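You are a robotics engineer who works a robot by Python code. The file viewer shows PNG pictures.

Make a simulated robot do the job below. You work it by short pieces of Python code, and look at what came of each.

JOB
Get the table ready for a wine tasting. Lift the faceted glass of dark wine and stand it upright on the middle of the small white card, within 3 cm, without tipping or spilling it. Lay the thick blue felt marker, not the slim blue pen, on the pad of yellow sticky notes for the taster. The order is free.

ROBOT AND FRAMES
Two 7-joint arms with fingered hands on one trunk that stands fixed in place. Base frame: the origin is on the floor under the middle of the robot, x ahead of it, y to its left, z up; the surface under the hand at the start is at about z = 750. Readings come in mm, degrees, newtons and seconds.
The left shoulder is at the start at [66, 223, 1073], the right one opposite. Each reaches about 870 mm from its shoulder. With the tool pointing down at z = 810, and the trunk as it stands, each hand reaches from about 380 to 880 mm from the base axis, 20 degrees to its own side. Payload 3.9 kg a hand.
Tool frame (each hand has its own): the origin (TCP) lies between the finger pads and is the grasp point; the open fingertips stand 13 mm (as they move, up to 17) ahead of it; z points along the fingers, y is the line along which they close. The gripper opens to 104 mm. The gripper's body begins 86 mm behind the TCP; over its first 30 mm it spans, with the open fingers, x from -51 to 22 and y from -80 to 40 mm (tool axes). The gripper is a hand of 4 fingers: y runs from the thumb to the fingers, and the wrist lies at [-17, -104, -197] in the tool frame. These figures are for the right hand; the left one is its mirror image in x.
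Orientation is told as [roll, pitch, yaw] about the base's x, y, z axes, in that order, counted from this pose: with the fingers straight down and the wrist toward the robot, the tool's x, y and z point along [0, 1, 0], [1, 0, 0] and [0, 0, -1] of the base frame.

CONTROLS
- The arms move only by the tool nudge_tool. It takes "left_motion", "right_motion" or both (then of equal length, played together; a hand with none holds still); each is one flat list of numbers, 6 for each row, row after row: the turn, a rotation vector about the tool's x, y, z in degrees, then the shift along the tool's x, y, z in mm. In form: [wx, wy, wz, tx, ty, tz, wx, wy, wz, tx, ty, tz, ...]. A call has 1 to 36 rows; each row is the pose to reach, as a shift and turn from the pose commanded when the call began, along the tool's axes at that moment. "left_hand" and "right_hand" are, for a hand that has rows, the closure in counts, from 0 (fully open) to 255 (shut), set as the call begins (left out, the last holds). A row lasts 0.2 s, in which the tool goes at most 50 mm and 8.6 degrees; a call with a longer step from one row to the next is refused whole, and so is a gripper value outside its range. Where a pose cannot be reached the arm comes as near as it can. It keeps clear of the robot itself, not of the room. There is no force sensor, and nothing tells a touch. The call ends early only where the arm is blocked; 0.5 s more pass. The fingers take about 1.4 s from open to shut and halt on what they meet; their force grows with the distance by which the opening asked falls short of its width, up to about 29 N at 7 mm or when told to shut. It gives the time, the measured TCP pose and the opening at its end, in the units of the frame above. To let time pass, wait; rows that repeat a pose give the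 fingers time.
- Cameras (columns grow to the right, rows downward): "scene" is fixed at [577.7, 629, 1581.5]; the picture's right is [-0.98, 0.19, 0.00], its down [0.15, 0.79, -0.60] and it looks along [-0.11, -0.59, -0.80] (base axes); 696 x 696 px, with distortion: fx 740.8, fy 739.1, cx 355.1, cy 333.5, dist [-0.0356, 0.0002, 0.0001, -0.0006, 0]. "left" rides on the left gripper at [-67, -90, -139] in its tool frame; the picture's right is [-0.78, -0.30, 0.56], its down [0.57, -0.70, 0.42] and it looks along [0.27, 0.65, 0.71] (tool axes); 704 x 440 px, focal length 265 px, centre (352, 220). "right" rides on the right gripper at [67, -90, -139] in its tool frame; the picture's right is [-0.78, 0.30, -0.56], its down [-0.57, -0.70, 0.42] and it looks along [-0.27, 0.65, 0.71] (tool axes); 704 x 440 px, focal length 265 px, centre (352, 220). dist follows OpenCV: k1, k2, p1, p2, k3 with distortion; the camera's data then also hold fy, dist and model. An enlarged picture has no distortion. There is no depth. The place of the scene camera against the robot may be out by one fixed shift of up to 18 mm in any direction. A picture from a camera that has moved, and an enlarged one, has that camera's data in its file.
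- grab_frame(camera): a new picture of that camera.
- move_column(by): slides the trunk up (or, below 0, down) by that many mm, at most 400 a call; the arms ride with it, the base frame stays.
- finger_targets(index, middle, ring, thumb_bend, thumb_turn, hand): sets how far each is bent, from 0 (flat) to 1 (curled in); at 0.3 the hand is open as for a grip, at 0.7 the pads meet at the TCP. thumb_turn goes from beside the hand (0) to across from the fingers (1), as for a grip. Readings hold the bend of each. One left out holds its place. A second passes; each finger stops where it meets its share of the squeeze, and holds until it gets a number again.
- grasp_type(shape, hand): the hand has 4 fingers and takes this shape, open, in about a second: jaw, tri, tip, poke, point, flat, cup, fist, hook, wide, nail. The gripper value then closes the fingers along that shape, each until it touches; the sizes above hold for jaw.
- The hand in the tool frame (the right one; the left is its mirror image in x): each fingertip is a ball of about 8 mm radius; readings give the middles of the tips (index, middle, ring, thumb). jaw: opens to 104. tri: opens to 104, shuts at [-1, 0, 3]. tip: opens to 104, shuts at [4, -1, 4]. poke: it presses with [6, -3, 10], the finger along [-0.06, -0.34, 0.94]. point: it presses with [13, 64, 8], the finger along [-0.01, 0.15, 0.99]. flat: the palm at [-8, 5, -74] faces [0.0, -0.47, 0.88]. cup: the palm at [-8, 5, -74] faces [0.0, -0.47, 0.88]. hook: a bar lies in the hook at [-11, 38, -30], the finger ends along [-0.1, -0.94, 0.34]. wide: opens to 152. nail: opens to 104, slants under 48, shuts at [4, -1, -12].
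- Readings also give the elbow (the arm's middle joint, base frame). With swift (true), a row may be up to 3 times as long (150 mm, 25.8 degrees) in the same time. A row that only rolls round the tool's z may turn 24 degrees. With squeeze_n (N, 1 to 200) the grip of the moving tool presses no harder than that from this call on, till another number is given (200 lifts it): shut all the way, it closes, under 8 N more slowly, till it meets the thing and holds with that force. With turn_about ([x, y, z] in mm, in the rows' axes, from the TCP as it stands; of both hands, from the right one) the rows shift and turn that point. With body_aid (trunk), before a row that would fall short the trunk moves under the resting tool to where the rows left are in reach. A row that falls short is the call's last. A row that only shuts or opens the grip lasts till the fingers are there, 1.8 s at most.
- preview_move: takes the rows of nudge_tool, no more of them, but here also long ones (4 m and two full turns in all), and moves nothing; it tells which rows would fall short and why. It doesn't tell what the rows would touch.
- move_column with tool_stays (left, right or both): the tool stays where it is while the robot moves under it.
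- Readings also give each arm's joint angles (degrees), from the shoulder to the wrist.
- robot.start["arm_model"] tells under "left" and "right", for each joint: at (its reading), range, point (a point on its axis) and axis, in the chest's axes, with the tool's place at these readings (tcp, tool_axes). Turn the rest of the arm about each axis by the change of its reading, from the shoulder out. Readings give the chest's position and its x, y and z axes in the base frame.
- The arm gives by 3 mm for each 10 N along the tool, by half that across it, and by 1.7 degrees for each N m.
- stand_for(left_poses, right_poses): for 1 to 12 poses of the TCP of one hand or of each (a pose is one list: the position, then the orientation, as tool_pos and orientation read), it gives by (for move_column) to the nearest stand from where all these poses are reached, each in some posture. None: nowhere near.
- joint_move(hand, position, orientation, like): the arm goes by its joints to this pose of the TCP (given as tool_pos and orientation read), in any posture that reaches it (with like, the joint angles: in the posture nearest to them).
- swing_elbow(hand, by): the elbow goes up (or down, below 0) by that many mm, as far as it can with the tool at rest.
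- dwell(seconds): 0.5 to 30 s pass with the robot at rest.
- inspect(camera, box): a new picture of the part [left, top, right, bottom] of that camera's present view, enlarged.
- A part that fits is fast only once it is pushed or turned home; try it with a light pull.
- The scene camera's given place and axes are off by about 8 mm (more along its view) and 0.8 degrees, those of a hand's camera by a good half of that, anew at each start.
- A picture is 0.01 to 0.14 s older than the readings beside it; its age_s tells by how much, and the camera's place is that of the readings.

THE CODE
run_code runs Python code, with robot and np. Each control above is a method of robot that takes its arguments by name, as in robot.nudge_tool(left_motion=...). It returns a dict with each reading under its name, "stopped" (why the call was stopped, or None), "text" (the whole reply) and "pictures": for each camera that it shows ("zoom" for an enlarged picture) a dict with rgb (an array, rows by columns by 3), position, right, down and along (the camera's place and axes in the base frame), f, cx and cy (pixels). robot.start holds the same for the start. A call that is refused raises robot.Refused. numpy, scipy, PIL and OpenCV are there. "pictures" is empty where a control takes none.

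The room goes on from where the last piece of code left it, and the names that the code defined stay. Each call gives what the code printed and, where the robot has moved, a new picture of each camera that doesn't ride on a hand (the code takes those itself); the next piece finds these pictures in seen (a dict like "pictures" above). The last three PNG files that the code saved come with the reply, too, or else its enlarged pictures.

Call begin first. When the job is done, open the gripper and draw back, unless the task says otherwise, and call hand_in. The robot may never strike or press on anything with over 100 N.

Request:
begin()

```text
The code runs in /workdir/runs/start0.
time: 0.0
left_tool_pos: [449.8, 406.4, 1008.8]
left_orientation: [0.0, 0.1, -0.2]
left_width: 103.6
left_shape: jaw
left_bend: [0.3, 0.3, 0.3, 0.3, 0.98]
left_fingertips: [[-12.1, 59.4, 2.2], [12.0, 60.4, 2.8], [35.4, 60.2, -0.6], [-0.8, -59.6, 0.8]]
left_joint angles: [-9.9, 74.0, 38.0, 131.6, 77.2, -89.2, 28.5]
left_elbow: [65.0, 506.9, 1009.7]
right_tool_pos: [615.7, -27.2, 1021.6]
right_orientation: [0.0, 0.0, 0.0]
right_width: 103.7
right_shape: jaw
right_bend: [0.3, 0.3, 0.3, 0.3, 0.98]
right_fingertips: [[12.0, 59.6, 2.9], [-11.0, 59.6, 4.6], [-35.1, 58.9, 0.3], [0.3, -59.5, 0.0]]
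right_joint angles: [87.2, 47.4, -54.6, 85.4, -115.6, 87.8, -127.2]
right_elbow: [352.1, -338.0, 1133.1]
trunk travel left (down, up): [-525.0, 415.0]
chest position: [-1.1, 0.1, 1071.7]
chest axes: [[1.0, -0.0002, -0.0002], [0.0002, 1.0, -0.0001], [0.0002, 0.0001, 1.0]]
at 0 s; pictures: scene
```

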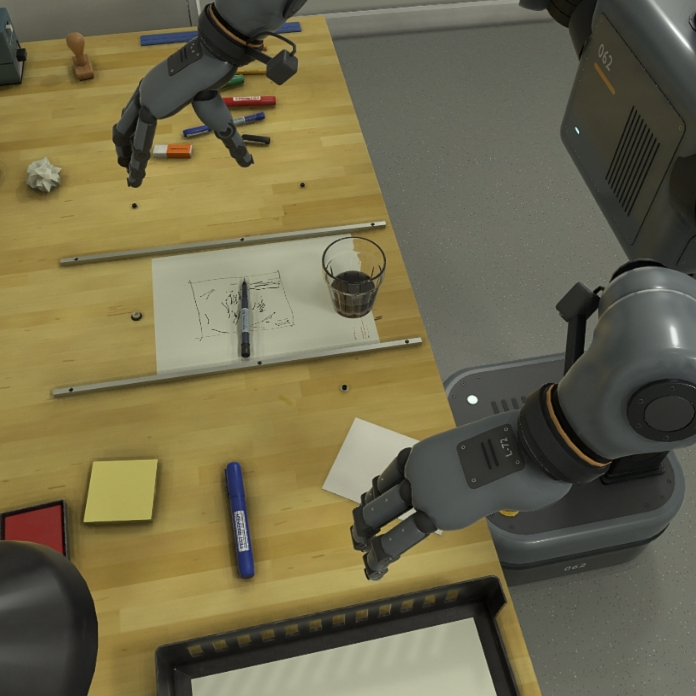

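```python
from PIL import Image
import json
print(robot.start.keys())
print(json.dumps(robot.start['arm_model']) if not isinstance(robot.start['arm_model'],str) else robot.start['arm_model'])
def save(p,name):
    Image.fromarray(np.asarray(p['rgb']).astype(np.uint8)).save(name)
P={}
for c in ['left','right']:
    r=robot.grab_frame(camera=c)
    p=r['pictures'][c]; P[c+'0']=p
    save(p,c+'0.png')
    print({k:v for k,v in p.items() if k!='rgb'})
P['scene0']=robot.start['pictures']['scene']
print({k:v for k,v in P['scene0'].items() if k!='rgb'})
r=robot.inspect(camera='scene',box=[290,210,430,350]); P['z0']=r['pictures']['zoom']; save(P['z0'],'z0.png')
print({k:v for k,v in P['z0'].items() if k!='rgb'})
```

```text
dict_keys(['stopped', 'text', 'time', 'left_tool_pos', 'left_orientation', 'left_width', 'left_shape', 'left_bend', 'left_fingertips', 'left_joint angles', 'left_elbow', 'right_tool_pos', 'right_orientation', 'right_width', 'right_shape', 'right_bend', 'right_fingertips', 'right_joint angles', 'right_elbow', 'trunk travel left (down, up)', 'chest position', 'chest axes', 'pictures', 'arm_model'])
{"left": {"at": [-9.93, 74.04, 37.99, 131.59, 77.23, -89.18, 28.54], "range": [[-66.0, 170.0], [-23.0, 147.0], [-147.0, 147.0], [2.0, 144.0], [-164.0, 164.0], [-115.0, 115.0], [-172.0, 172.0]], "point": [[69.8, 153.4, 0.1], [66.3, 222.8, 0.4], [58.1, 306.0, -22.8], [64.8, 506.5, -63.3], [157.2, 479.9, -3.8], [345.2, 423.0, 133.8], [378.3, 423.0, 89.9]], "axis": [[0.0, -0.9553, -0.2956], [0.985, 0.051, -0.1646], [0.0943, -0.9591, 0.267], [0.4926, -0.1881, -0.8497], [-0.7096, 0.4784, -0.5173], [-0.3824, -0.8781, -0.2874], [-0.6019, 0.0007, 0.7986]], "slides": [false, false, false, false, false, false, false], "tcp": [449.6, 406.1, -62.7], "tool_axes": [[0.001, 1.0, -0.0001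], [1.0, -0.001, 0.0], [0.0, -0.0001, -1.0]]}, "right": {"at": [87.2, 47.4, -54.58, 85.41, -115.56, 87.82, -127.21], "range": [[-66.0, 170.0], [-23.0, 147.0], [-147.0, 147.0], [2.0, 144.0], [-164.0, 164.0], [-115.0, 115.0], [-172.0, 172.0]], "point": [[69.8, -153.7, 0.1], [90.3, -217.4, 18.7], [165.2, -260.2, 28.1], [353.0, -335.1, 59.8], [432.7, -264.9, 98.6], [510.7, -43.3, 146.4], [543.8, -43.3, 102.5]], "axis": [[0.0, -0.9554, 0.2954], [-0.0487, -0.2951, -0.9542], [0.8631, -0.4933, 0.1085], [-0.2517, -0.2339, 0.9391], [0.5055, 0.7957, 0.3336], [-0.6359, 0.6049, -0.4793], [0.602, 0.0001, -0.7985]], "slides": [false, false, false, false, false, false, false], "tcp": [615.2, -26.4, -50.1], "tool_axes": [[0.0001, 1.0, 0.0003], [1.0, -0.0001, 0.0002], [0.0002, 0.0003, -1.0]]}}
{'position': array([ 360.4,  339.6, 1148.3]), 'right': array([-0.2972, -0.7756, -0.5569]), 'down': array([-0.6994,  0.5739, -0.4261]), 'along': array([ 0.65  ,  0.2629, -0.7131]), 'f': 265.1, 'cx': 352.0, 'cy': 220.0, 'age_s': 0.031}
{'position': array([ 525.1,   42.1, 1160.8]), 'right': array([ 0.2961, -0.7765,  0.5562]), 'down': array([-0.7022, -0.5717, -0.4243]), 'along': array([ 0.6474, -0.2649, -0.7146]), 'f': 265.1, 'cx': 352.0, 'cy': 220.0, 'age_s': 0.033}
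{'position': array([ 577.7,  629. , 1581.5]), 'right': array([-0.9817,  0.1905,  0.    ]), 'down': array([ 0.153 ,  0.7882, -0.5961]), 'along': array([-0.1136, -0.5852, -0.8029]), 'f': 740.8, 'cx': 355.1, 'cy': 333.5, 'fy': 739.1, 'dist': array([-0.0356,  0.0002,  0.0001, -0.0006,  0.    ]), 'model': 'radial', 'age_s': 0.039}
{'position': array([ 577.7,  629. , 1581.5]), 'right': array([-0.9817,  0.1905,  0.    ]), 'down': array([ 0.153 ,  0.7882, -0.5961]), 'along': array([-0.1136, -0.5852, -0.8029]), 'f': 3668.3, 'cx': 323.5, 'cy': 614.0, 'age_s': 0.039}
at 0 s; pictures: left0.png, right0.png, z0.png
```

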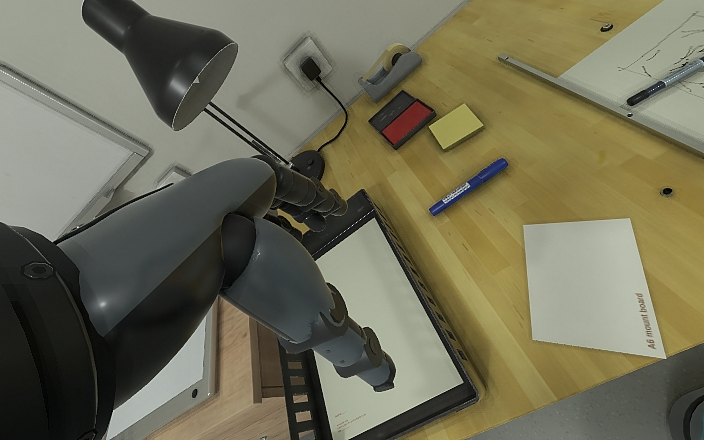

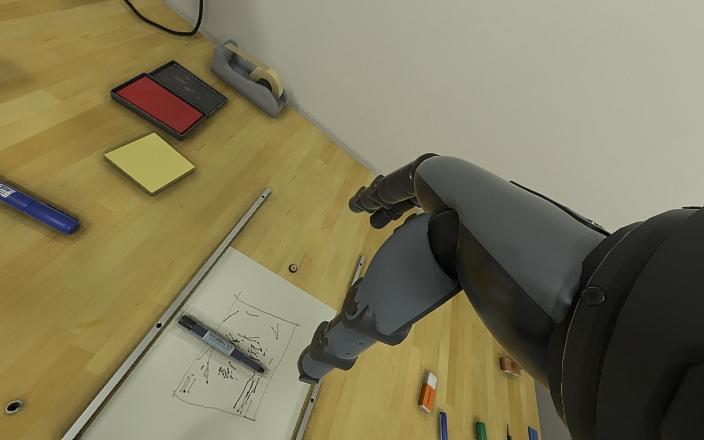

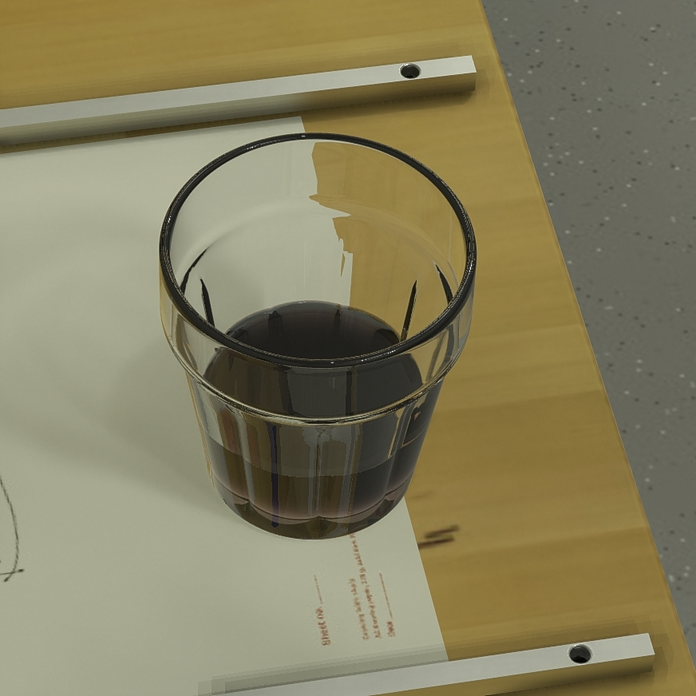

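```python
import cv2
from scipy.spatial.transform import Rotation as Rot
def ray(p,u,v):
    fy=p.get('fy',p['f'])
    x=(u-p['cx'])/p['f']; y=(v-p['cy'])/fy
    if 'dist' in p:
        K=np.array([[p['f'],0,p['cx']],[0,fy,p['cy']],[0,0,1]])
        x,y=cv2.undistortPoints(np.array([[[u,v]]],float),K,np.array(p['dist']))[0,0]
    d=np.array(p['right'])*x+np.array(p['down'])*y+np.array(p['along'])
    return np.array(p['position'],float),d/np.linalg.norm(d)
def onz(p,u,v,z=750):
    o,d=ray(p,u,v); return o+d*(z-o[2])/d[2]
def proj(p,X):
    X=np.atleast_2d(np.array(X,float))-np.array(p['position'])
    c=np.stack([X@p['right'],X@p['down'],X@p['along']],1)
    x=c[:,0]/c[:,2];y=c[:,1]/c[:,2]
    if 'dist' in p:
        k1,k2,p1,p2,k3=p['dist'];r2=x*x+y*y;f=1+k1*r2+k2*r2**2+k3*r2**3
        x,y=x*f+2*p1*x*y+p2*(r2+2*x*x),y*f+p1*(r2+2*y*y)+2*p2*x*y
    return np.stack([x*p['f']+p['cx'],y*p.get('fy',p['f'])+p['cy']],1)
def tri(obs):
    A=np.zeros((3,3));b=np.zeros(3);R=[]
    for p,u,v in obs:
        o,d=ray(p,u,v);M=np.eye(3)-np.outer(d,d);A+=M;b+=M@o;R.append((o,M))
    X=np.linalg.solve(A,b)
    return X,[round(float(np.linalg.norm(M@(X-o))),1) for o,M in R]
np.set_printoptions(precision=1,suppress=True)
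S=P['scene0'];L=P['left0'];Rr=P['right0']
print('pad corners')
for s,l,r in [((92,461),(465,103),(154,132)),((159,459),(484,125),(196,166)),((152,519),(444,150),(152,193)),((83,521),(428,127),(104,154))]:
    print(tri([(S,*s),(L,*l),(Rr,*r)]), onz(S,*s),onz(L,*l),onz(Rr,*r))
print('card')
for s,l in [((356,418),(630,218)),((323,487),(524,225))]:
    print(tri([(S,*s),(L,*l)]),onz(S,*s),onz(L,*l))
for l in [(630,218),(524,225),(532,340),(666,358)]: print(onz(L,*l))
print('marker')
print(tri([(S,233,463),(L,507,162),(Rr,78,227)]), tri([(S,247,577),(L,431,212)]))
print('screw',tri([(S,344.5,387),(L,667,191),(Rr,14,406)]))
print('glass', onz(P['z0'],313,480), [ (z,onz(P['z0'],318,247,z)) for z in (830,840,850)])
r=robot.inspect(camera='scene',box=[60,420,300,660]); P['z1']=r['pictures']['zoom']; save(P['z1'],'z1.png')
r=robot.inspect(camera='scene',box=[120,20,340,240]); P['z2']=r['pictures']['zoom']; save(P['z2'],'z2.png')
r=robot.inspect(camera='left',box=[400,80,560,240]); P['z3']=r['pictures']['zoom']; save(P['z3'],'z3.png')
```

```text
pad corners
(array([769.5, 201.7, 806.7]), [33.0, 27.8, 22.4]) [819.3 155.1 750. ] [795.  171.9 750. ] [798.9 251.8 750. ]
(array([749. , 171.3, 751.2]), [12.7, 24.4, 33.9]) [736.8 167.9 750. ] [718.3 183.2 750. ] [790.  174.7 750. ]
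(array([760. , 226.7, 689.1]), [7.8, 29.4, 25.4]) [748.  246.1 750. ] [727.4 260.4 750. ] [711.7 184.9 750. ]
(array([772.7, 256.6, 771.2]), [47.9, 6.7, 53.9]) [828.7 233.5 750. ] [806.5 251.1 750. ] [723.4 261.8 750. ]
card
(array([478.8, 145.7, 715.2]), [8.0, 8.0]) [484.8 156.7 750. ] [466.2 168.8 750. ]
(array([537.7, 242.7, 729. ]), [8.9, 8.9]) [542.5 243.7 750. ] [523.8 255.2 750. ]
[466.2 168.8 750. ]
[523.8 255.2 750. ]
[401.2 338.4 750. ]
[343.9 250.4 750. ]
marker
(array([633.4, 202.1, 752.1]), [15.7, 8.5, 8.0]) (array([641.4, 339.9, 739.2]), [8.2, 8.2])
screw (array([478.9, 116.9, 751.5]), [14.4, 8.6, 7.0])
glass [453.8 -25.2 750. ] [(830, array([448.9, -42.7, 830. ])), (840, array([450.6, -33.8, 840. ])), (850, array([452.3, -24.8, 850. ]))]
at 0 s; pictures: z1.png, z2.png, z3.png
```

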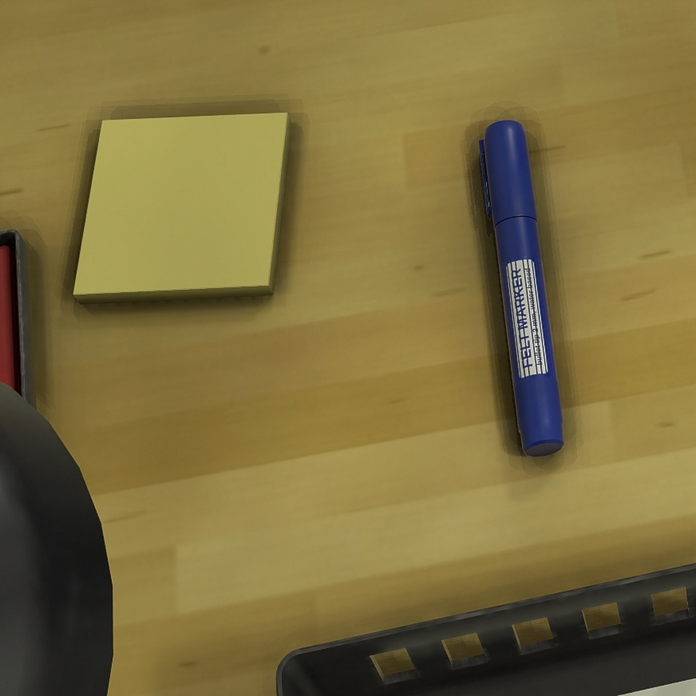

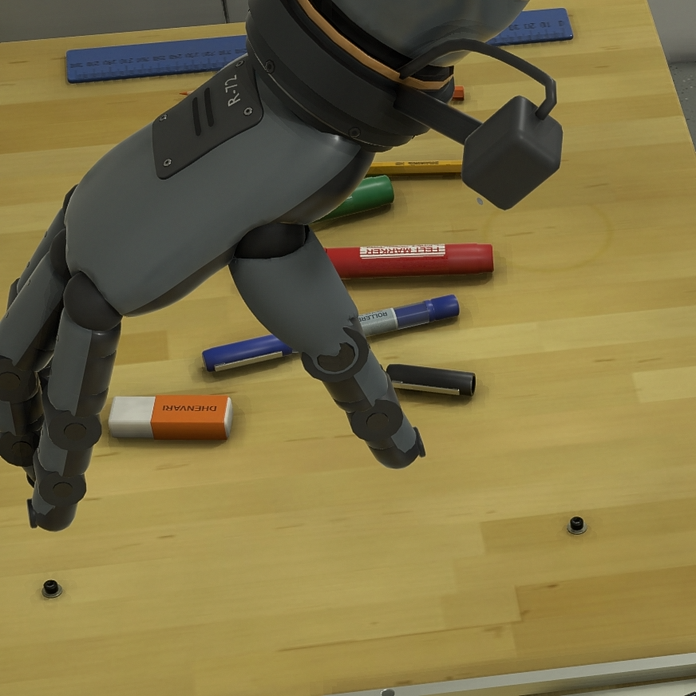

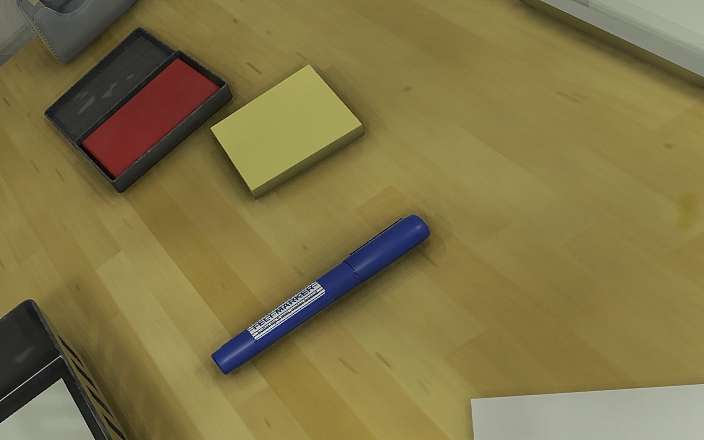

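```python
R0=np.array([[0,1,0],[1,0,0],[0,0,-1]],float).T
def Rof(o): return Rot.from_euler('xyz',o,degrees=True).as_matrix()@R0
def oof(R): return Rot.from_matrix(R@R0.T).as_euler('xyz',degrees=True)
st=dict(robot.start)
CMD={h:(np.array(st[h+'_tool_pos'],float),Rof(st[h+'_orientation'])) for h in ('left','right')}
def upd(r):
    for k,v in r.items():
        if k not in('pictures','text'): st[k]=v
def cur(h): return np.array(st[h+'_tool_pos'],float),Rof(st[h+'_orientation'])
def rows_to(h,pos,ori=None,step=30,astep=6,ease=True,n=None):
    p0,Ra=cur(h); Rb=Ra if ori is None else Rof(ori)
    d=Ra.T@(np.array(pos,float)-p0); w=Rot.from_matrix(Ra.T@Rb).as_rotvec(degrees=True)
    k=1.5 if ease else 1
    if n is None: n=int(max(1,np.ceil(k*np.linalg.norm(d)/step),np.ceil(k*np.linalg.norm(w)/astep)))
    n=min(n,36)
    s=np.arange(1,n+1)/n
    if ease: s=3*s**2-2*s**3
    return [float(x) for t in s for x in np.r_[w*t,d*t]]
def show(h):
    print(h,'t',st['time'],'pos',st[h+'_tool_pos'],'ori',st[h+'_orientation'],'w',st[h+'_width'],'stopped',st['stopped'],'\n   joints',st[h+'_joint angles'],'elbow',st[h+'_elbow'],'chest',st['chest position'])
def go(h,pos,ori=None,step=30,astep=6,ease=True,n=None,**kw):
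    r=robot.nudge_tool(**{h+'_motion':rows_to(h,pos,ori,step,astep,ease,n)},**kw); upd(r); show(h)
    if r['stopped']: print(r['text'])
    return r
def prev(h,pos,ori=None):
    r=robot.preview_move(**{h+'_motion':rows_to(h,pos,ori,40,8,False)}); print(r['text']); return r
def snap(c,name,sv=True):
    r=robot.grab_frame(camera=c); p=r['pictures'][c]
    if c!='scene': p['tool']=cur(c)
    P[name]=p
    if sv: save(p,name+'.png')
    return p
def zoom(c,box,name):
    r=robot.inspect(camera=c,box=[int(b) for b in box]); p=r['pictures']['zoom']
    if c!='scene': p['tool']=cur(c)
    P[name]=p; save(p,name+'.png'); return p
P['left0']['tool']=cur('left');P['right0']['tool']=cur('right')
# lamp
for z in (1000,1050,1100,1150,1200,1250):
    X=onz(S,30,620,z); print(z,X,proj(L,X))
print(robot.stand_for(right_poses=[[435,-14,830,0,0,0],[434,253,830,0,0,0],[435,-14,950,0,0,0],[434,253,950,0,0,0]])['text'])
print(robot.stand_for(left_poses=[[620,280,760,0,0,0],[760,215,770,0,0,0]])['text'])
prev('right',[435,-14,950],[0,0,20])
prev('left',[560,280,920],[0,0,0])
```

```text
1000 [ 792.1  426.7 1000. ] [[278.6  97.8]]
1050 [ 773.6  444.1 1050. ] [[244.   84.5]]
1100 [ 755.2  461.5 1100. ] [[200.2  67.7]]
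1150 [ 736.8  478.9 1150. ] [[142.9  45.8]]
1200 [ 718.3  496.3 1200. ] [[64.8 15.9]]
1250 [ 699.9  513.7 1250. ] [[-47.9 -27.3]]
by: 0.0
by: -100.0
every row is in reach
right fingertips at the last pose, as now bent (base frame): [[486.0, 18.0, 947.0], [495.0, -3.0, 946.0], [502.0, -26.0, 950.0], [378.0, -34.0, 949.0]]
every row is in reach
left fingertips at the last pose, as now bent (base frame): [[620.0, 268.0, 918.0], [620.0, 291.0, 917.0], [620.0, 315.0, 921.0], [500.0, 280.0, 920.0]]
at 0 s; pictures: scene
```

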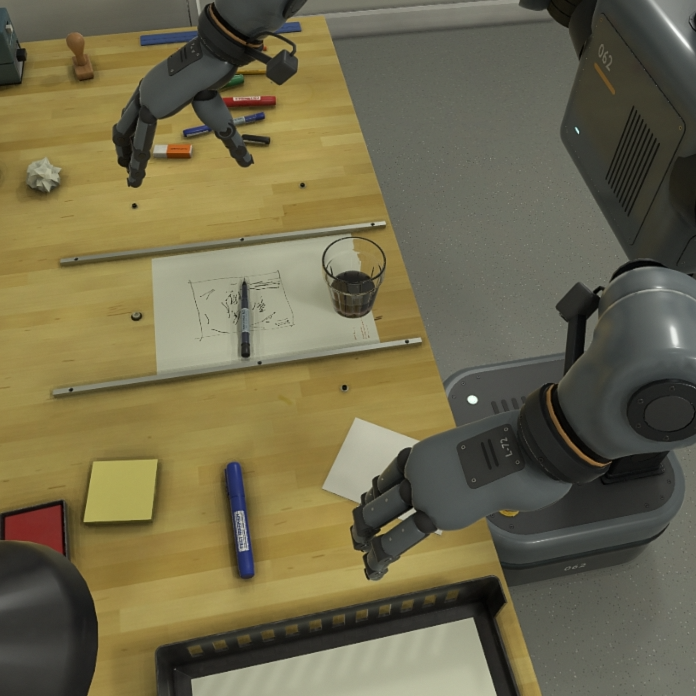

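```python
go('right',[480,-130,990],[0,0,0]); snap('right','r1'); snap('scene','s1',False); P['s1']['st']=dict(st)
go('left',[520,300,920],[0,0,0]); snap('left','l1'); snap('scene','s2',False); P['s2']['st']=dict(st)
go('left',[520,240,960],[0,0,-45]); snap('left','l2'); snap('scene','s3',False); P['s3']['st']=dict(st)
```

```text
right t 2.2 pos [479.7, -128.3, 989.9] ori [0.1, -0.1, 0.0] w 103.7 stopped None 
   joints [72.7, 78.1, -46.0, 122.7, -105.4, 85.8, -118.7] elbow [249.4, -457.9, 1132.5] chest [-1.2, 0.1, 1071.7]
left t 4.3 pos [519.5, 299.1, 919.9] ori [0.0, 0.1, -0.2] w 104.0 stopped None 
   joints [12.6, 85.4, -7.8, 133.3, 61.9, -71.4, 51.0] elbow [127.5, 507.8, 1050.8] chest [-0.1, -0.5, 1070.8]
left t 7.2 pos [521.1, 240.3, 960.9] ori [0.2, -0.1, -44.8] w 104.0 stopped None 
   joints [27.6, 78.3, -8.6, 124.4, 91.6, -72.6, 1.7] elbow [171.6, 497.6, 1039.8] chest [-0.1, -0.5, 1071.3]
at 7 s; pictures: scene, r1.png, l1.png, l2.png
```

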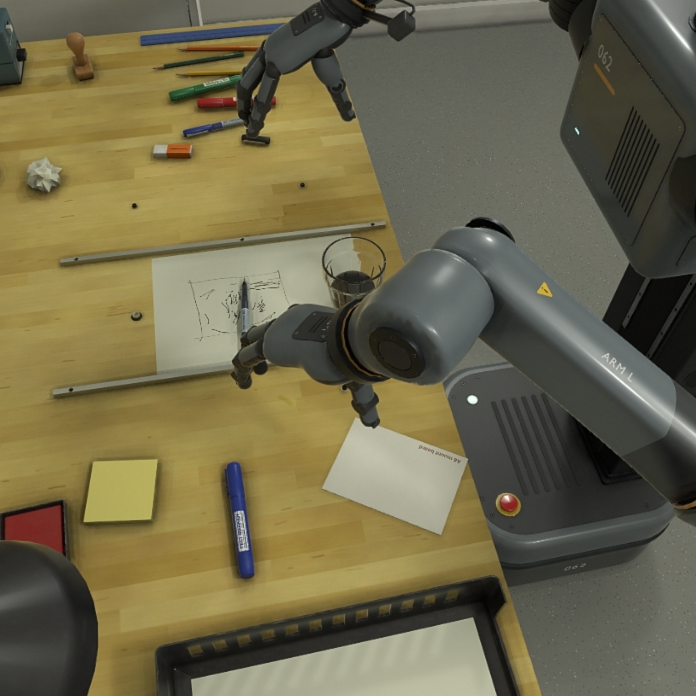

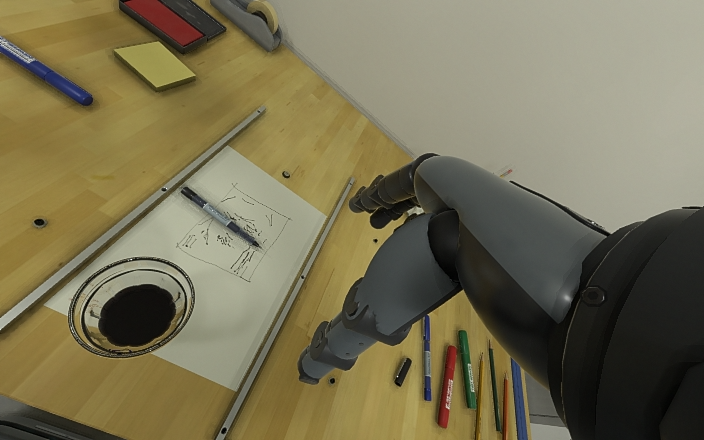

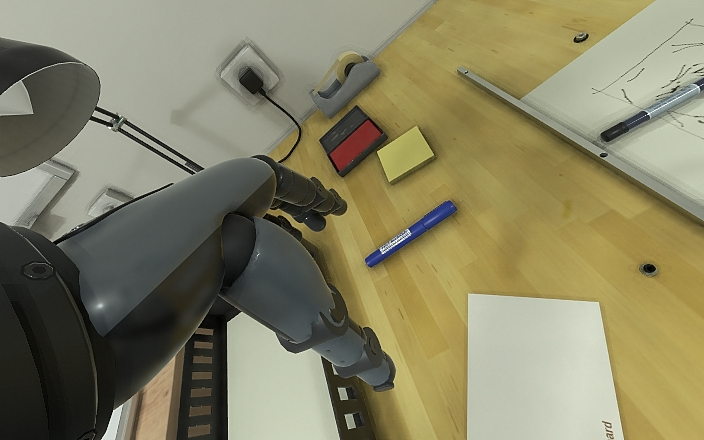

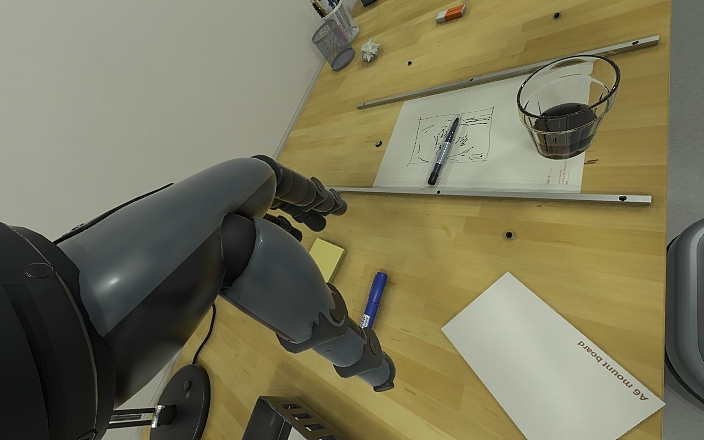

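```python
from scipy.optimize import least_squares
OBS={
'A':{'scene0':(344.5,387),'left0':(667,191),'right0':(14,406),'r1':(40,223),'l1':(649,269),'l2':(509,235)},
'B':{'scene0':(136.5,316),'left0':(607,27),'right0':(293,268),'r1':(286.5,174),'l1':(582,37),'l2':(379,143)},
'C':{'scene0':(259,363),'left0':(630,115),'right0':(159,325),'r1':(164.5,189),'l1':(603,155),'l2':(438,192)},
'c1':{'scene0':(356,418),'left0':(630,218),'l1':(599,302),'l2':(508,271)},
'c2':{'scene0':(323,487),'left0':(524,225),'l1':(468,294),'l2':(441,329)},
'c3':{'scene0':(468,459),'left0':(666,358),'l2':(665,404)},
'c4':{'scene0':(442,534),'left0':(532,340)},
'p1':{'scene0':(95,461),'left0':(465,103),'right0':(196,166),'l1':(417,125),'r1':(196,75)},
'p2':{'scene0':(159,459),'left0':(484,125),'right0':(152,193),'l1':(435,154),'r1':(157,88)},
'p3':{'scene0':(153,519),'left0':(444,148),'right0':(104,154),'l1':(389,180),'r1':(113,50)},
'p4':{'scene0':(85,521),'left0':(428,127),'right0':(154,132),'l1':(376,151),'r1':(156,40)},
'H':{'scene0':(302,185),'r1':(332.5,381),'l2':(556,15)},
'I':{'scene0':(134.5,206),'r1':(375,240),'l2':(409.5,63)},
'J':{'scene0':(152,258),'r1':(326,216),'l2':(404,101)},
'K':{'scene0':(407,342.5),'l2':(622,198)},
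}
# contact sheet to check the picks
def sheet(OBS,name,k=6,h=12):
    names=['scene0','left0','l1','l2','right0','r1']
    W=2*h*k
    im=np.zeros((len(names)*W,len(OBS)*W,3),np.uint8)
    for j,(n,o) in enumerate(OBS.items()):
        for i,c in enumerate(names):
            if c in o:
                u,v=o[c]; src=P['s3' if c=='scene0' and n in('c3','c4') else c]['rgb']
                M=np.array([[1/k,0,u-h],[0,1/k,v-h]])
                t=cv2.warpAffine(np.asarray(src).astype(np.uint8),M,(W,W),flags=cv2.INTER_CUBIC|cv2.WARP_INVERSE_MAP)
                cv2.circle(t,(W//2,W//2),2,(255,0,0),-1)
                im[i*W:(i+1)*W,j*W:(j+1)*W]=t
    Image.fromarray(im).save(name)
ks=list(OBS)
sheet({k:OBS[k] for k in ks[:8]},'sh1.png');sheet({k:OBS[k] for k in ks[8:]},'sh2.png')
def camof(n): return 'scene' if n.startswith(('s','z0','z1','z2')) else ('left' if n.startswith('l') else 'right')
def corr(p,e):
    Rc=np.stack([p['right'],p['down'],p['along']],1).astype(float)
    U,_,Vt=np.linalg.svd(Rc);Rc=U@Vt
    Rn=Rc@Rot.from_rotvec(e[:3],degrees=True).as_matrix()
    q=dict(p);q['position']=np.array(p['position'])+Rc@e[3:];q['right'],q['down'],q['along']=Rn.T
    return q
def fit(OBS,flat=('c1','c2','c3','c4','J')):
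    ks=list(OBS)
    X0=[tri([(P[c],*uv) for c,uv in OBS[k].items()])[0] for k in ks]
    def res(x):
        E={'scene':x[:6],'left':x[6:12],'right':x[12:18]};z0=x[18];X=x[19:].reshape(-1,3);r=[]
        C={}
        for k,Xk in zip(ks,X):
            for c,uv in OBS[k].items():
                if c not in C: C[c]=corr(P[c],E[camof(c)])
                r+=list((proj(C[c],Xk)[0]-uv)/0.8)
            if k in flat: r.append((Xk[2]-z0)/0.5)
        r+=list(x[:3]/0.6)+list(x[3:6]/11)+list(x[6:9]/0.35)+list(x[9:12]/3)+list(x[12:15]/0.35)+list(x[15:18]/3)
        return np.array(r)
    s=least_squares(res,np.r_[np.zeros(18),750,np.ravel(X0)],loss='soft_l1')
    x=s.x; cov=np.linalg.inv(s.jac.T@s.jac)
    print('rms',np.sqrt(np.mean(s.fun**2)),'z0',x[18],np.sqrt(cov[18,18]))
    E={'scene':x[:6],'left':x[6:12],'right':x[12:18]}
    with np.printoptions(precision=2): print(E)
    XX=dict(zip(ks,x[19:].reshape(-1,3)))
    for k in ks: print(k,XX[k],[ (c,np.round(proj(corr(P[c],E[camof(c)]),XX[k])[0]-uv,1).tolist()) for c,uv in OBS[k].items()])
    return E,XX
E,XX=fit(OBS)
```

```text
rms 0.555806485657005 z0 749.9796131281258 3.1714552790163655
{'scene': array([-0.12,  1.28, -0.66,  0.68,  5.28, 21.65]), 'left': array([-0.16,  0.3 , -0.19,  2.89,  0.32, -1.02]), 'right': array([ 0.12, -0.2 , -0.21,  1.91,  0.88, -1.43])}
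A [469.3 118.2 747.6] [('scene0', [-0.0, 1.0]), ('left0', [0.3, 0.5]), ('right0', [0.2, 0.3]), ('r1', [-0.2, -0.5]), ('l1', [-0.0, -0.7]), ('l2', [0.2, -0.1])]
B [729.6 -47.8 747.9] [('scene0', [0.3, 0.1]), ('left0', [-0.0, 0.0]), ('right0', [0.5, 0.4]), ('r1', [-0.4, 0.7]), ('l1', [-0.5, -0.7]), ('l2', [-0.2, 0.4])]
C [572.7  64.3 753.7] [('scene0', [0.4, 0.2]), ('left0', [-0.5, 0.0]), ('right0', [0.4, -0.3]), ('r1', [-0.7, 0.3]), ('l1', [0.3, -0.5]), ('l2', [0.1, 0.1])]
c1 [462.9 164.7 749.9] [('scene0', [0.3, -1.0]), ('left0', [0.1, -0.1]), ('l1', [-0.2, 0.1]), ('l2', [-0.3, 0.2])]
c2 [520.1 251.9 750.1] [('scene0', [0.3, 0.6]), ('left0', [-0.5, 0.1]), ('l1', [0.4, -0.4]), ('l2', [0.2, -0.3])]
c3 [340.4 246.4 749.9] [('scene0', [0.0, -0.6]), ('left0', [-0.1, 0.3]), ('l2', [-0.2, 0.1])]
c4 [397.4 333.8 750.1] [('scene0', [-0.4, 0.4]), ('left0', [0.4, 0.1])]
p1 [782.3 172.4 757.6] [('scene0', [-0.3, -0.1]), ('left0', [-0.3, -0.2]), ('right0', [-0.5, 0.7]), ('l1', [-0.2, -0.4]), ('r1', [-0.2, 0.3])]
p2 [707.4 182.5 756.4] [('scene0', [-0.2, -0.2]), ('left0', [0.2, 0.0]), ('right0', [0.3, 0.0]), ('l1', [-0.1, 0.3]), ('r1', [-0.3, -0.1])]
p3 [717.4 257.7 757.9] [('scene0', [-0.5, -0.7]), ('left0', [-0.2, 0.9]), ('right0', [0.0, 0.3]), ('l1', [0.3, 1.2]), ('r1', [0.2, -0.9])]
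p4 [791.6 248.7 759.3] [('scene0', [0.5, 0.6]), ('left0', [0.2, -0.8]), ('right0', [-0.3, -0.5]), ('l1', [0.3, 0.0]), ('r1', [1.5, -0.0])]
H [ 465.1 -271.7  748.1] [('scene0', [-0.2, -0.2]), ('r1', [-0.0, -0.3]), ('l2', [0.6, 0.2])]
I [ 728.  -265.7  750.4] [('scene0', [0.0, 0.0]), ('r1', [-0.0, 0.0]), ('l2', [-0.0, -0.0])]
J [ 704.6 -151.1  749.9] [('scene0', [0.3, 0.2]), ('r1', [0.3, -0.3]), ('l2', [-0.1, -0.2])]
K [373.6  64.  751.6] [('scene0', [-0.4, -0.3]), ('l2', [0.1, 0.3])]
at 7 s; pictures: sh1.png, sh2.png
```

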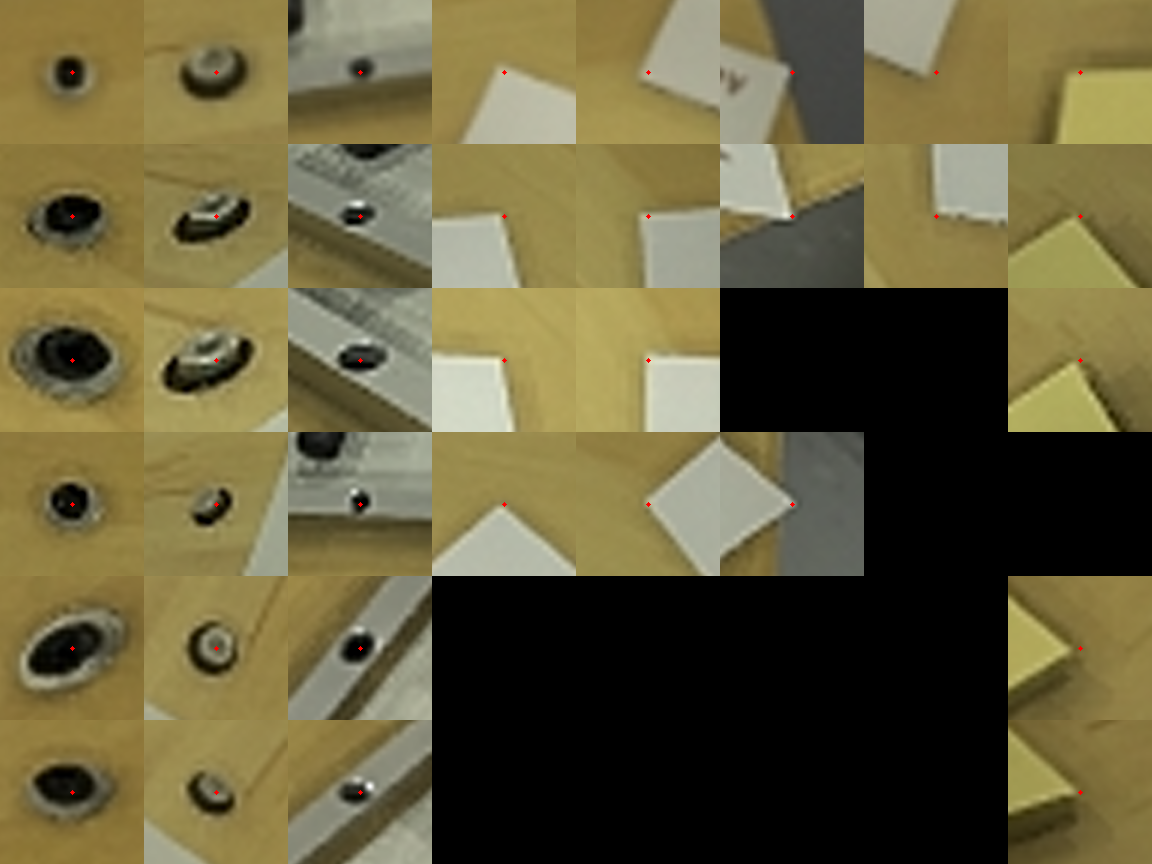

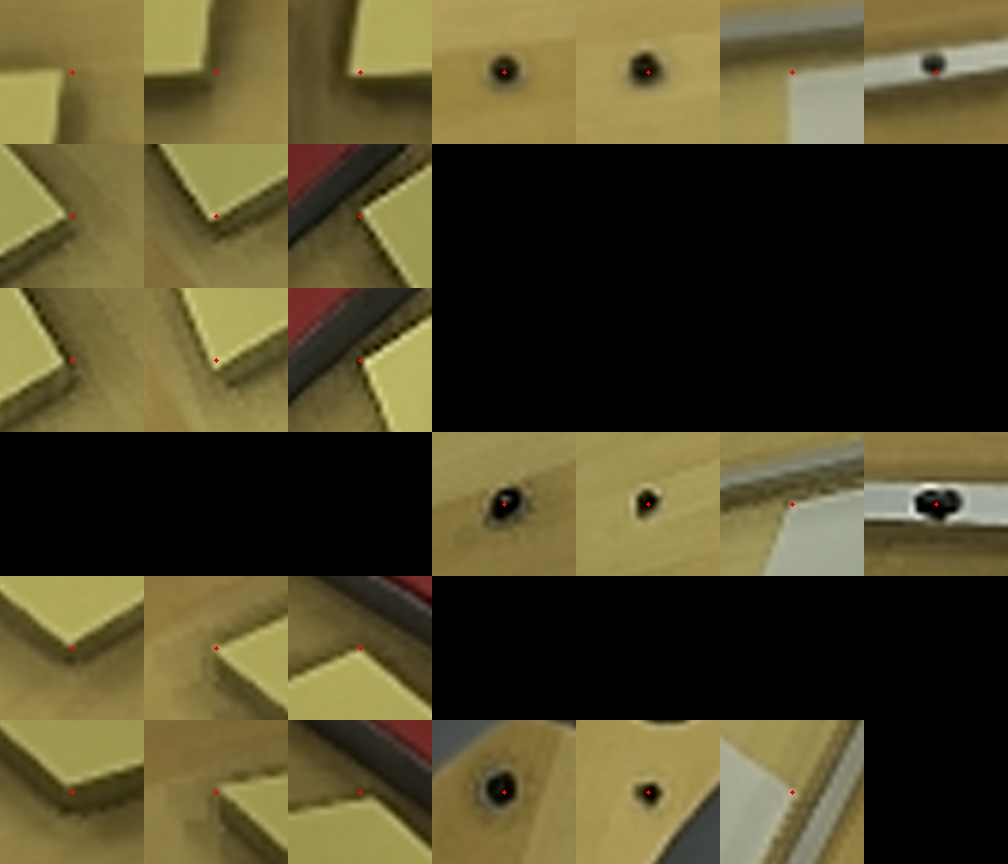

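```python
def C(n): return corr(P[n],E[camof(n)])
zoom('right',[40,230,220,400],'r1z'); zoom('left',[490,35,650,175],'l2z')
for n in('r1z','l2z'): print(P[n]['rgb'].shape)
print('marker',tri([(C('scene0'),233,463),(C('left0'),507,162),(C('right0'),78,227),(C('l1'),455,205),(C('r1'),92,101),(C('l2'),381,273)]), tri([(C('scene0'),247,575),(C('left0'),431,212),(C('l1'),367,263)]))
print(onz(C('z1'),505,130,759),onz(C('z1'),542,446,759),onz(C('z1'),497,219,759),onz(C('z1'),537,217,759))
```

```text
(440, 704, 3)
(440, 704, 3)
marker (array([621.9, 204.6, 754.3]), [1.8, 2.9, 2.1, 2.4, 2.2, 2.5]) (array([618.5, 342.5, 757.6]), [1.2, 0.3, 1.3])
[620.3 208.6 759. ] [619.6 342.6 759. ] [627.4 247.5 759. ] [611.4 249.6 759. ]
at 7 s; pictures: r1z.png, l2z.png
```

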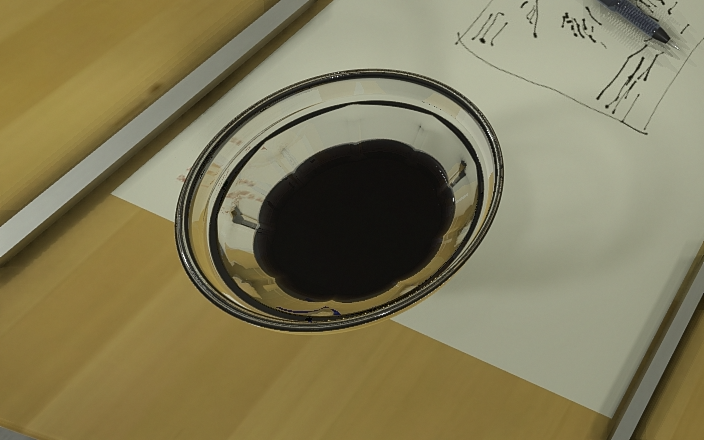

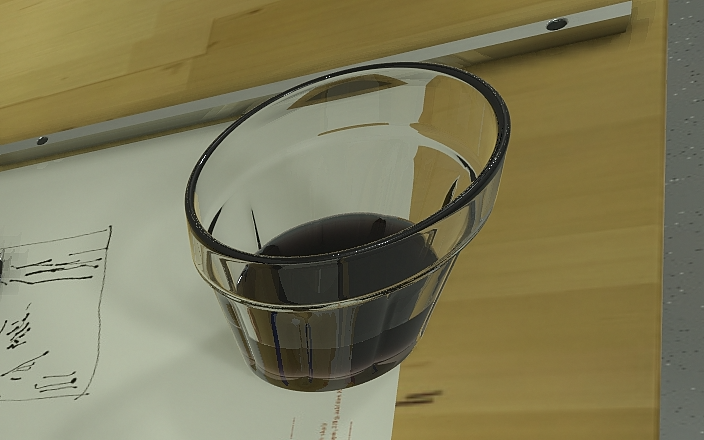

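```python
th=np.linspace(0,2*np.pi,360)
def circ(c,r): return np.stack([c[0]+r*np.cos(th),c[1]+r*np.sin(th),c[2]+0*th],1)
def fitrim(ext,x0):
    def res(x):
        r=[]
        for n,e in ext.items():
            q=proj(C(n),circ(x[:3],x[3])); m=[q[:,0].min(),q[:,1].min(),q[:,0].max(),q[:,1].max()]
            r+=[a-b for a,b in zip(m,e) if b is not None]
        return r
    s=least_squares(res,x0); print(s.x,s.fun); return s.x
G=fitrim({'z0':(160,133,476,366),'r1z':(176,69,503,331),'l2z':(185,62,510,264)},[435,-14,845,42])
ims=[]
for n in('z0','r1z','l2z'):
    im=np.ascontiguousarray(P[n]['rgb']).astype(np.uint8).copy()
    for z,r,col in((G[2],G[3],(255,0,0)),(750,28,(0,255,0)),(G[2]-22,G[3]-2,(0,0,255))):
        for q in proj(C(n),circ([G[0],G[1],z],r))[::6]: cv2.circle(im,(int(q[0]),int(q[1])),1,col,-1)
    Image.fromarray(im).save('o_'+n+'.png')
```

```text
[431.3 -20.7 836.   41.8] [ 0.5  0.2 -0.3  2.1 -0.3 -0.1  0.8 -0.   0.6 -0.8 -0.5 -1.7]
at 7 s; pictures: o_z0.png, o_r1z.png, o_l2z.png
```

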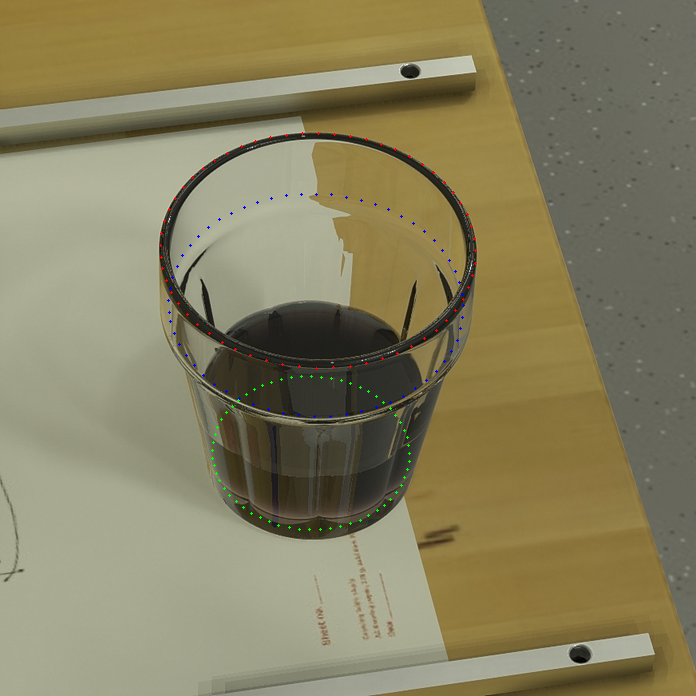

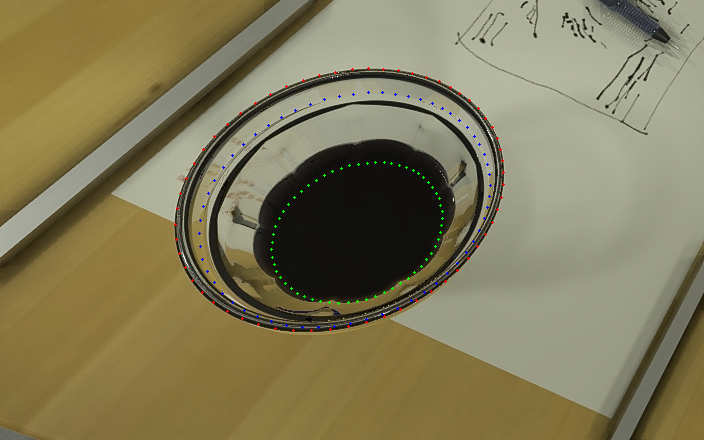

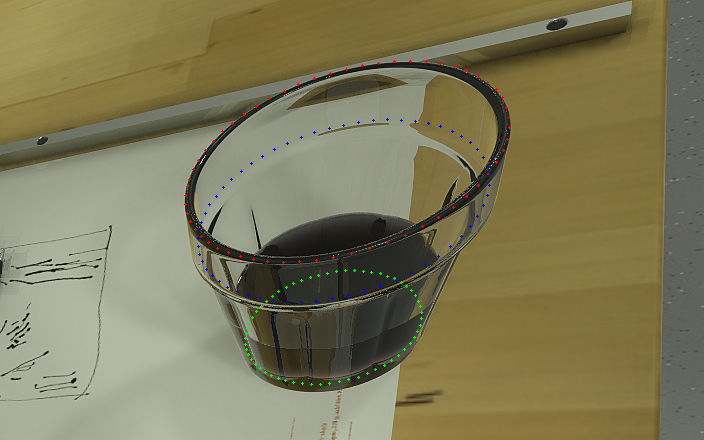

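```python
go('left',[620,274,880],[0,0,0])
r=robot.grasp_type(shape='tri',hand='left');upd(r);print(st['left_width'],st['left_fingertips'],st['left_bend'])
for c in (100,150,180,210,235,150):
    r=robot.nudge_tool(left_motion=[0]*6,left_hand=c);upd(r);print(c,st['time'],st['left_width'],st['left_fingertips'],st['left_bend'])
snap('left','l3')
prev('left',[620,274,763],[0,0,0]);prev('left',[750,215,772],[0,0,0])
```

```text
left t 10.0 pos [620.7, 274.9, 879.6] ori [0.0, 0.0, -0.2] w 104.0 stopped None 
   joints [37.2, 67.5, -32.4, 113.1, 51.5, -73.4, 46.6] elbow [220.6, 466.0, 998.5] chest [-0.9, -0.7, 1065.3]
104.1 [[-12.1, 59.4, 2.2], [12.0, 60.4, 2.8], [30.8, -8.0, -48.9], [-0.8, -59.6, 0.8]] [0.3, 0.3, 0.92, 0.3, 0.98]
100 12.4 60.9 [[-10.6, 37.5, 3.5], [10.7, 38.7, 4.1], [29.7, -7.1, -53.4], [-0.4, -39.1, 3.6]] [0.46, 0.46, 0.95, 0.47, 0.99]
150 13.7 40.2 [[-9.0, 28.0, 3.5], [10.7, 27.5, 3.6], [30.1, -8.2, -53.9], [0.3, -29.1, 2.6]] [0.54, 0.54, 0.95, 0.55, 1.0]
180 14.6 29.0 [[-9.3, 19.8, 3.3], [10.7, 19.2, 2.1], [29.7, -7.6, -55.1], [0.9, -18.5, 0.6]] [0.61, 0.61, 0.96, 0.59, 1.0]
210 15.7 16.2 [[-8.6, 12.2, 2.8], [9.4, 12.8, 2.3], [30.3, -6.9, -56.7], [-0.8, -9.4, 0.0]] [0.68, 0.68, 0.97, 0.63, 1.0]
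235 16.6 7.8 [[-7.6, 10.0, 2.7], [11.6, 9.1, 3.2], [29.5, -6.6, -55.0], [-1.3, -6.9, 0.9]] [0.69, 0.7, 0.96, 0.66, 1.0]
150 17.6 41.5 [[-9.1, 29.1, 4.8], [11.4, 28.9, 3.8], [29.3, -5.8, -53.9], [-0.2, -30.0, 3.1]] [0.54, 0.53, 0.95, 0.55, 1.0]
every row is in reach
left fingertips at the last pose, as now bent (base frame): [[648.0, 264.0, 759.0], [648.0, 284.0, 759.0], [612.0, 303.0, 817.0], [589.0, 273.0, 760.0]]
every row is in reach
left fingertips at the last pose, as now bent (base frame): [[778.0, 206.0, 769.0], [778.0, 226.0, 768.0], [742.0, 245.0, 826.0], [719.0, 215.0, 770.0]]
at 18 s; pictures: scene, l3.png
```

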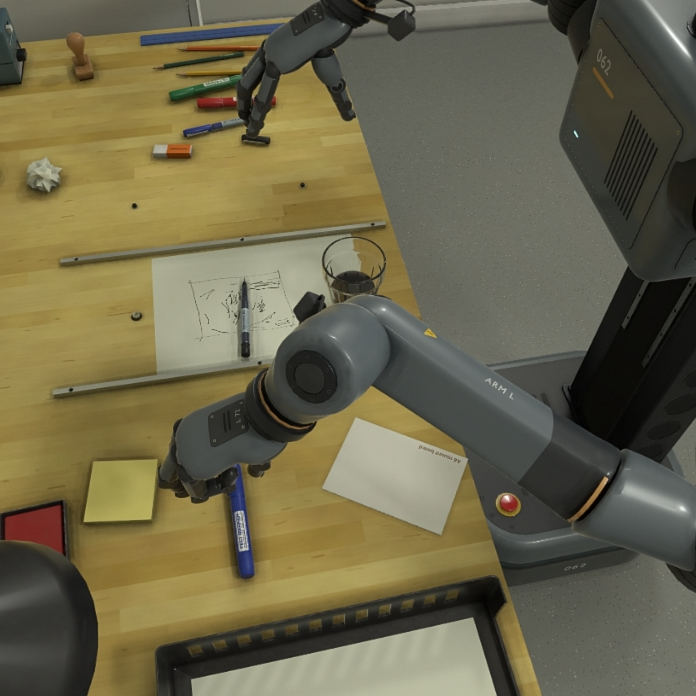

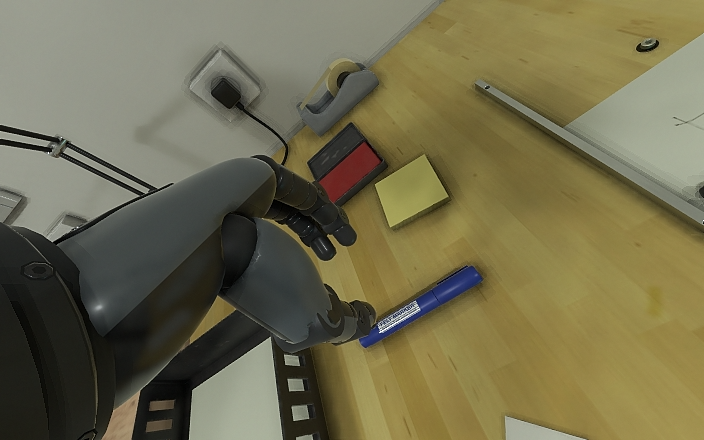

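```python
go('left',[620,272,800],[0,0,0],left_hand=140)
snap('left','l4')
zoom('left',[300,170,540,400],'l4z')
zoom('scene',[150,440,310,600],'s4z')
```

```text
left t 18.8 pos [618.4, 272.2, 799.0] ori [-0.1, 0.0, 0.4] w 45.6 stopped None 
   joints [31.0, 63.6, -37.0, 110.4, 42.0, -66.3, 48.9] elbow [209.8, 463.0, 964.5] chest [-0.7, -0.7, 1065.3]
at 19 s; pictures: scene, l4.png, l4z.png, s4z.png
```

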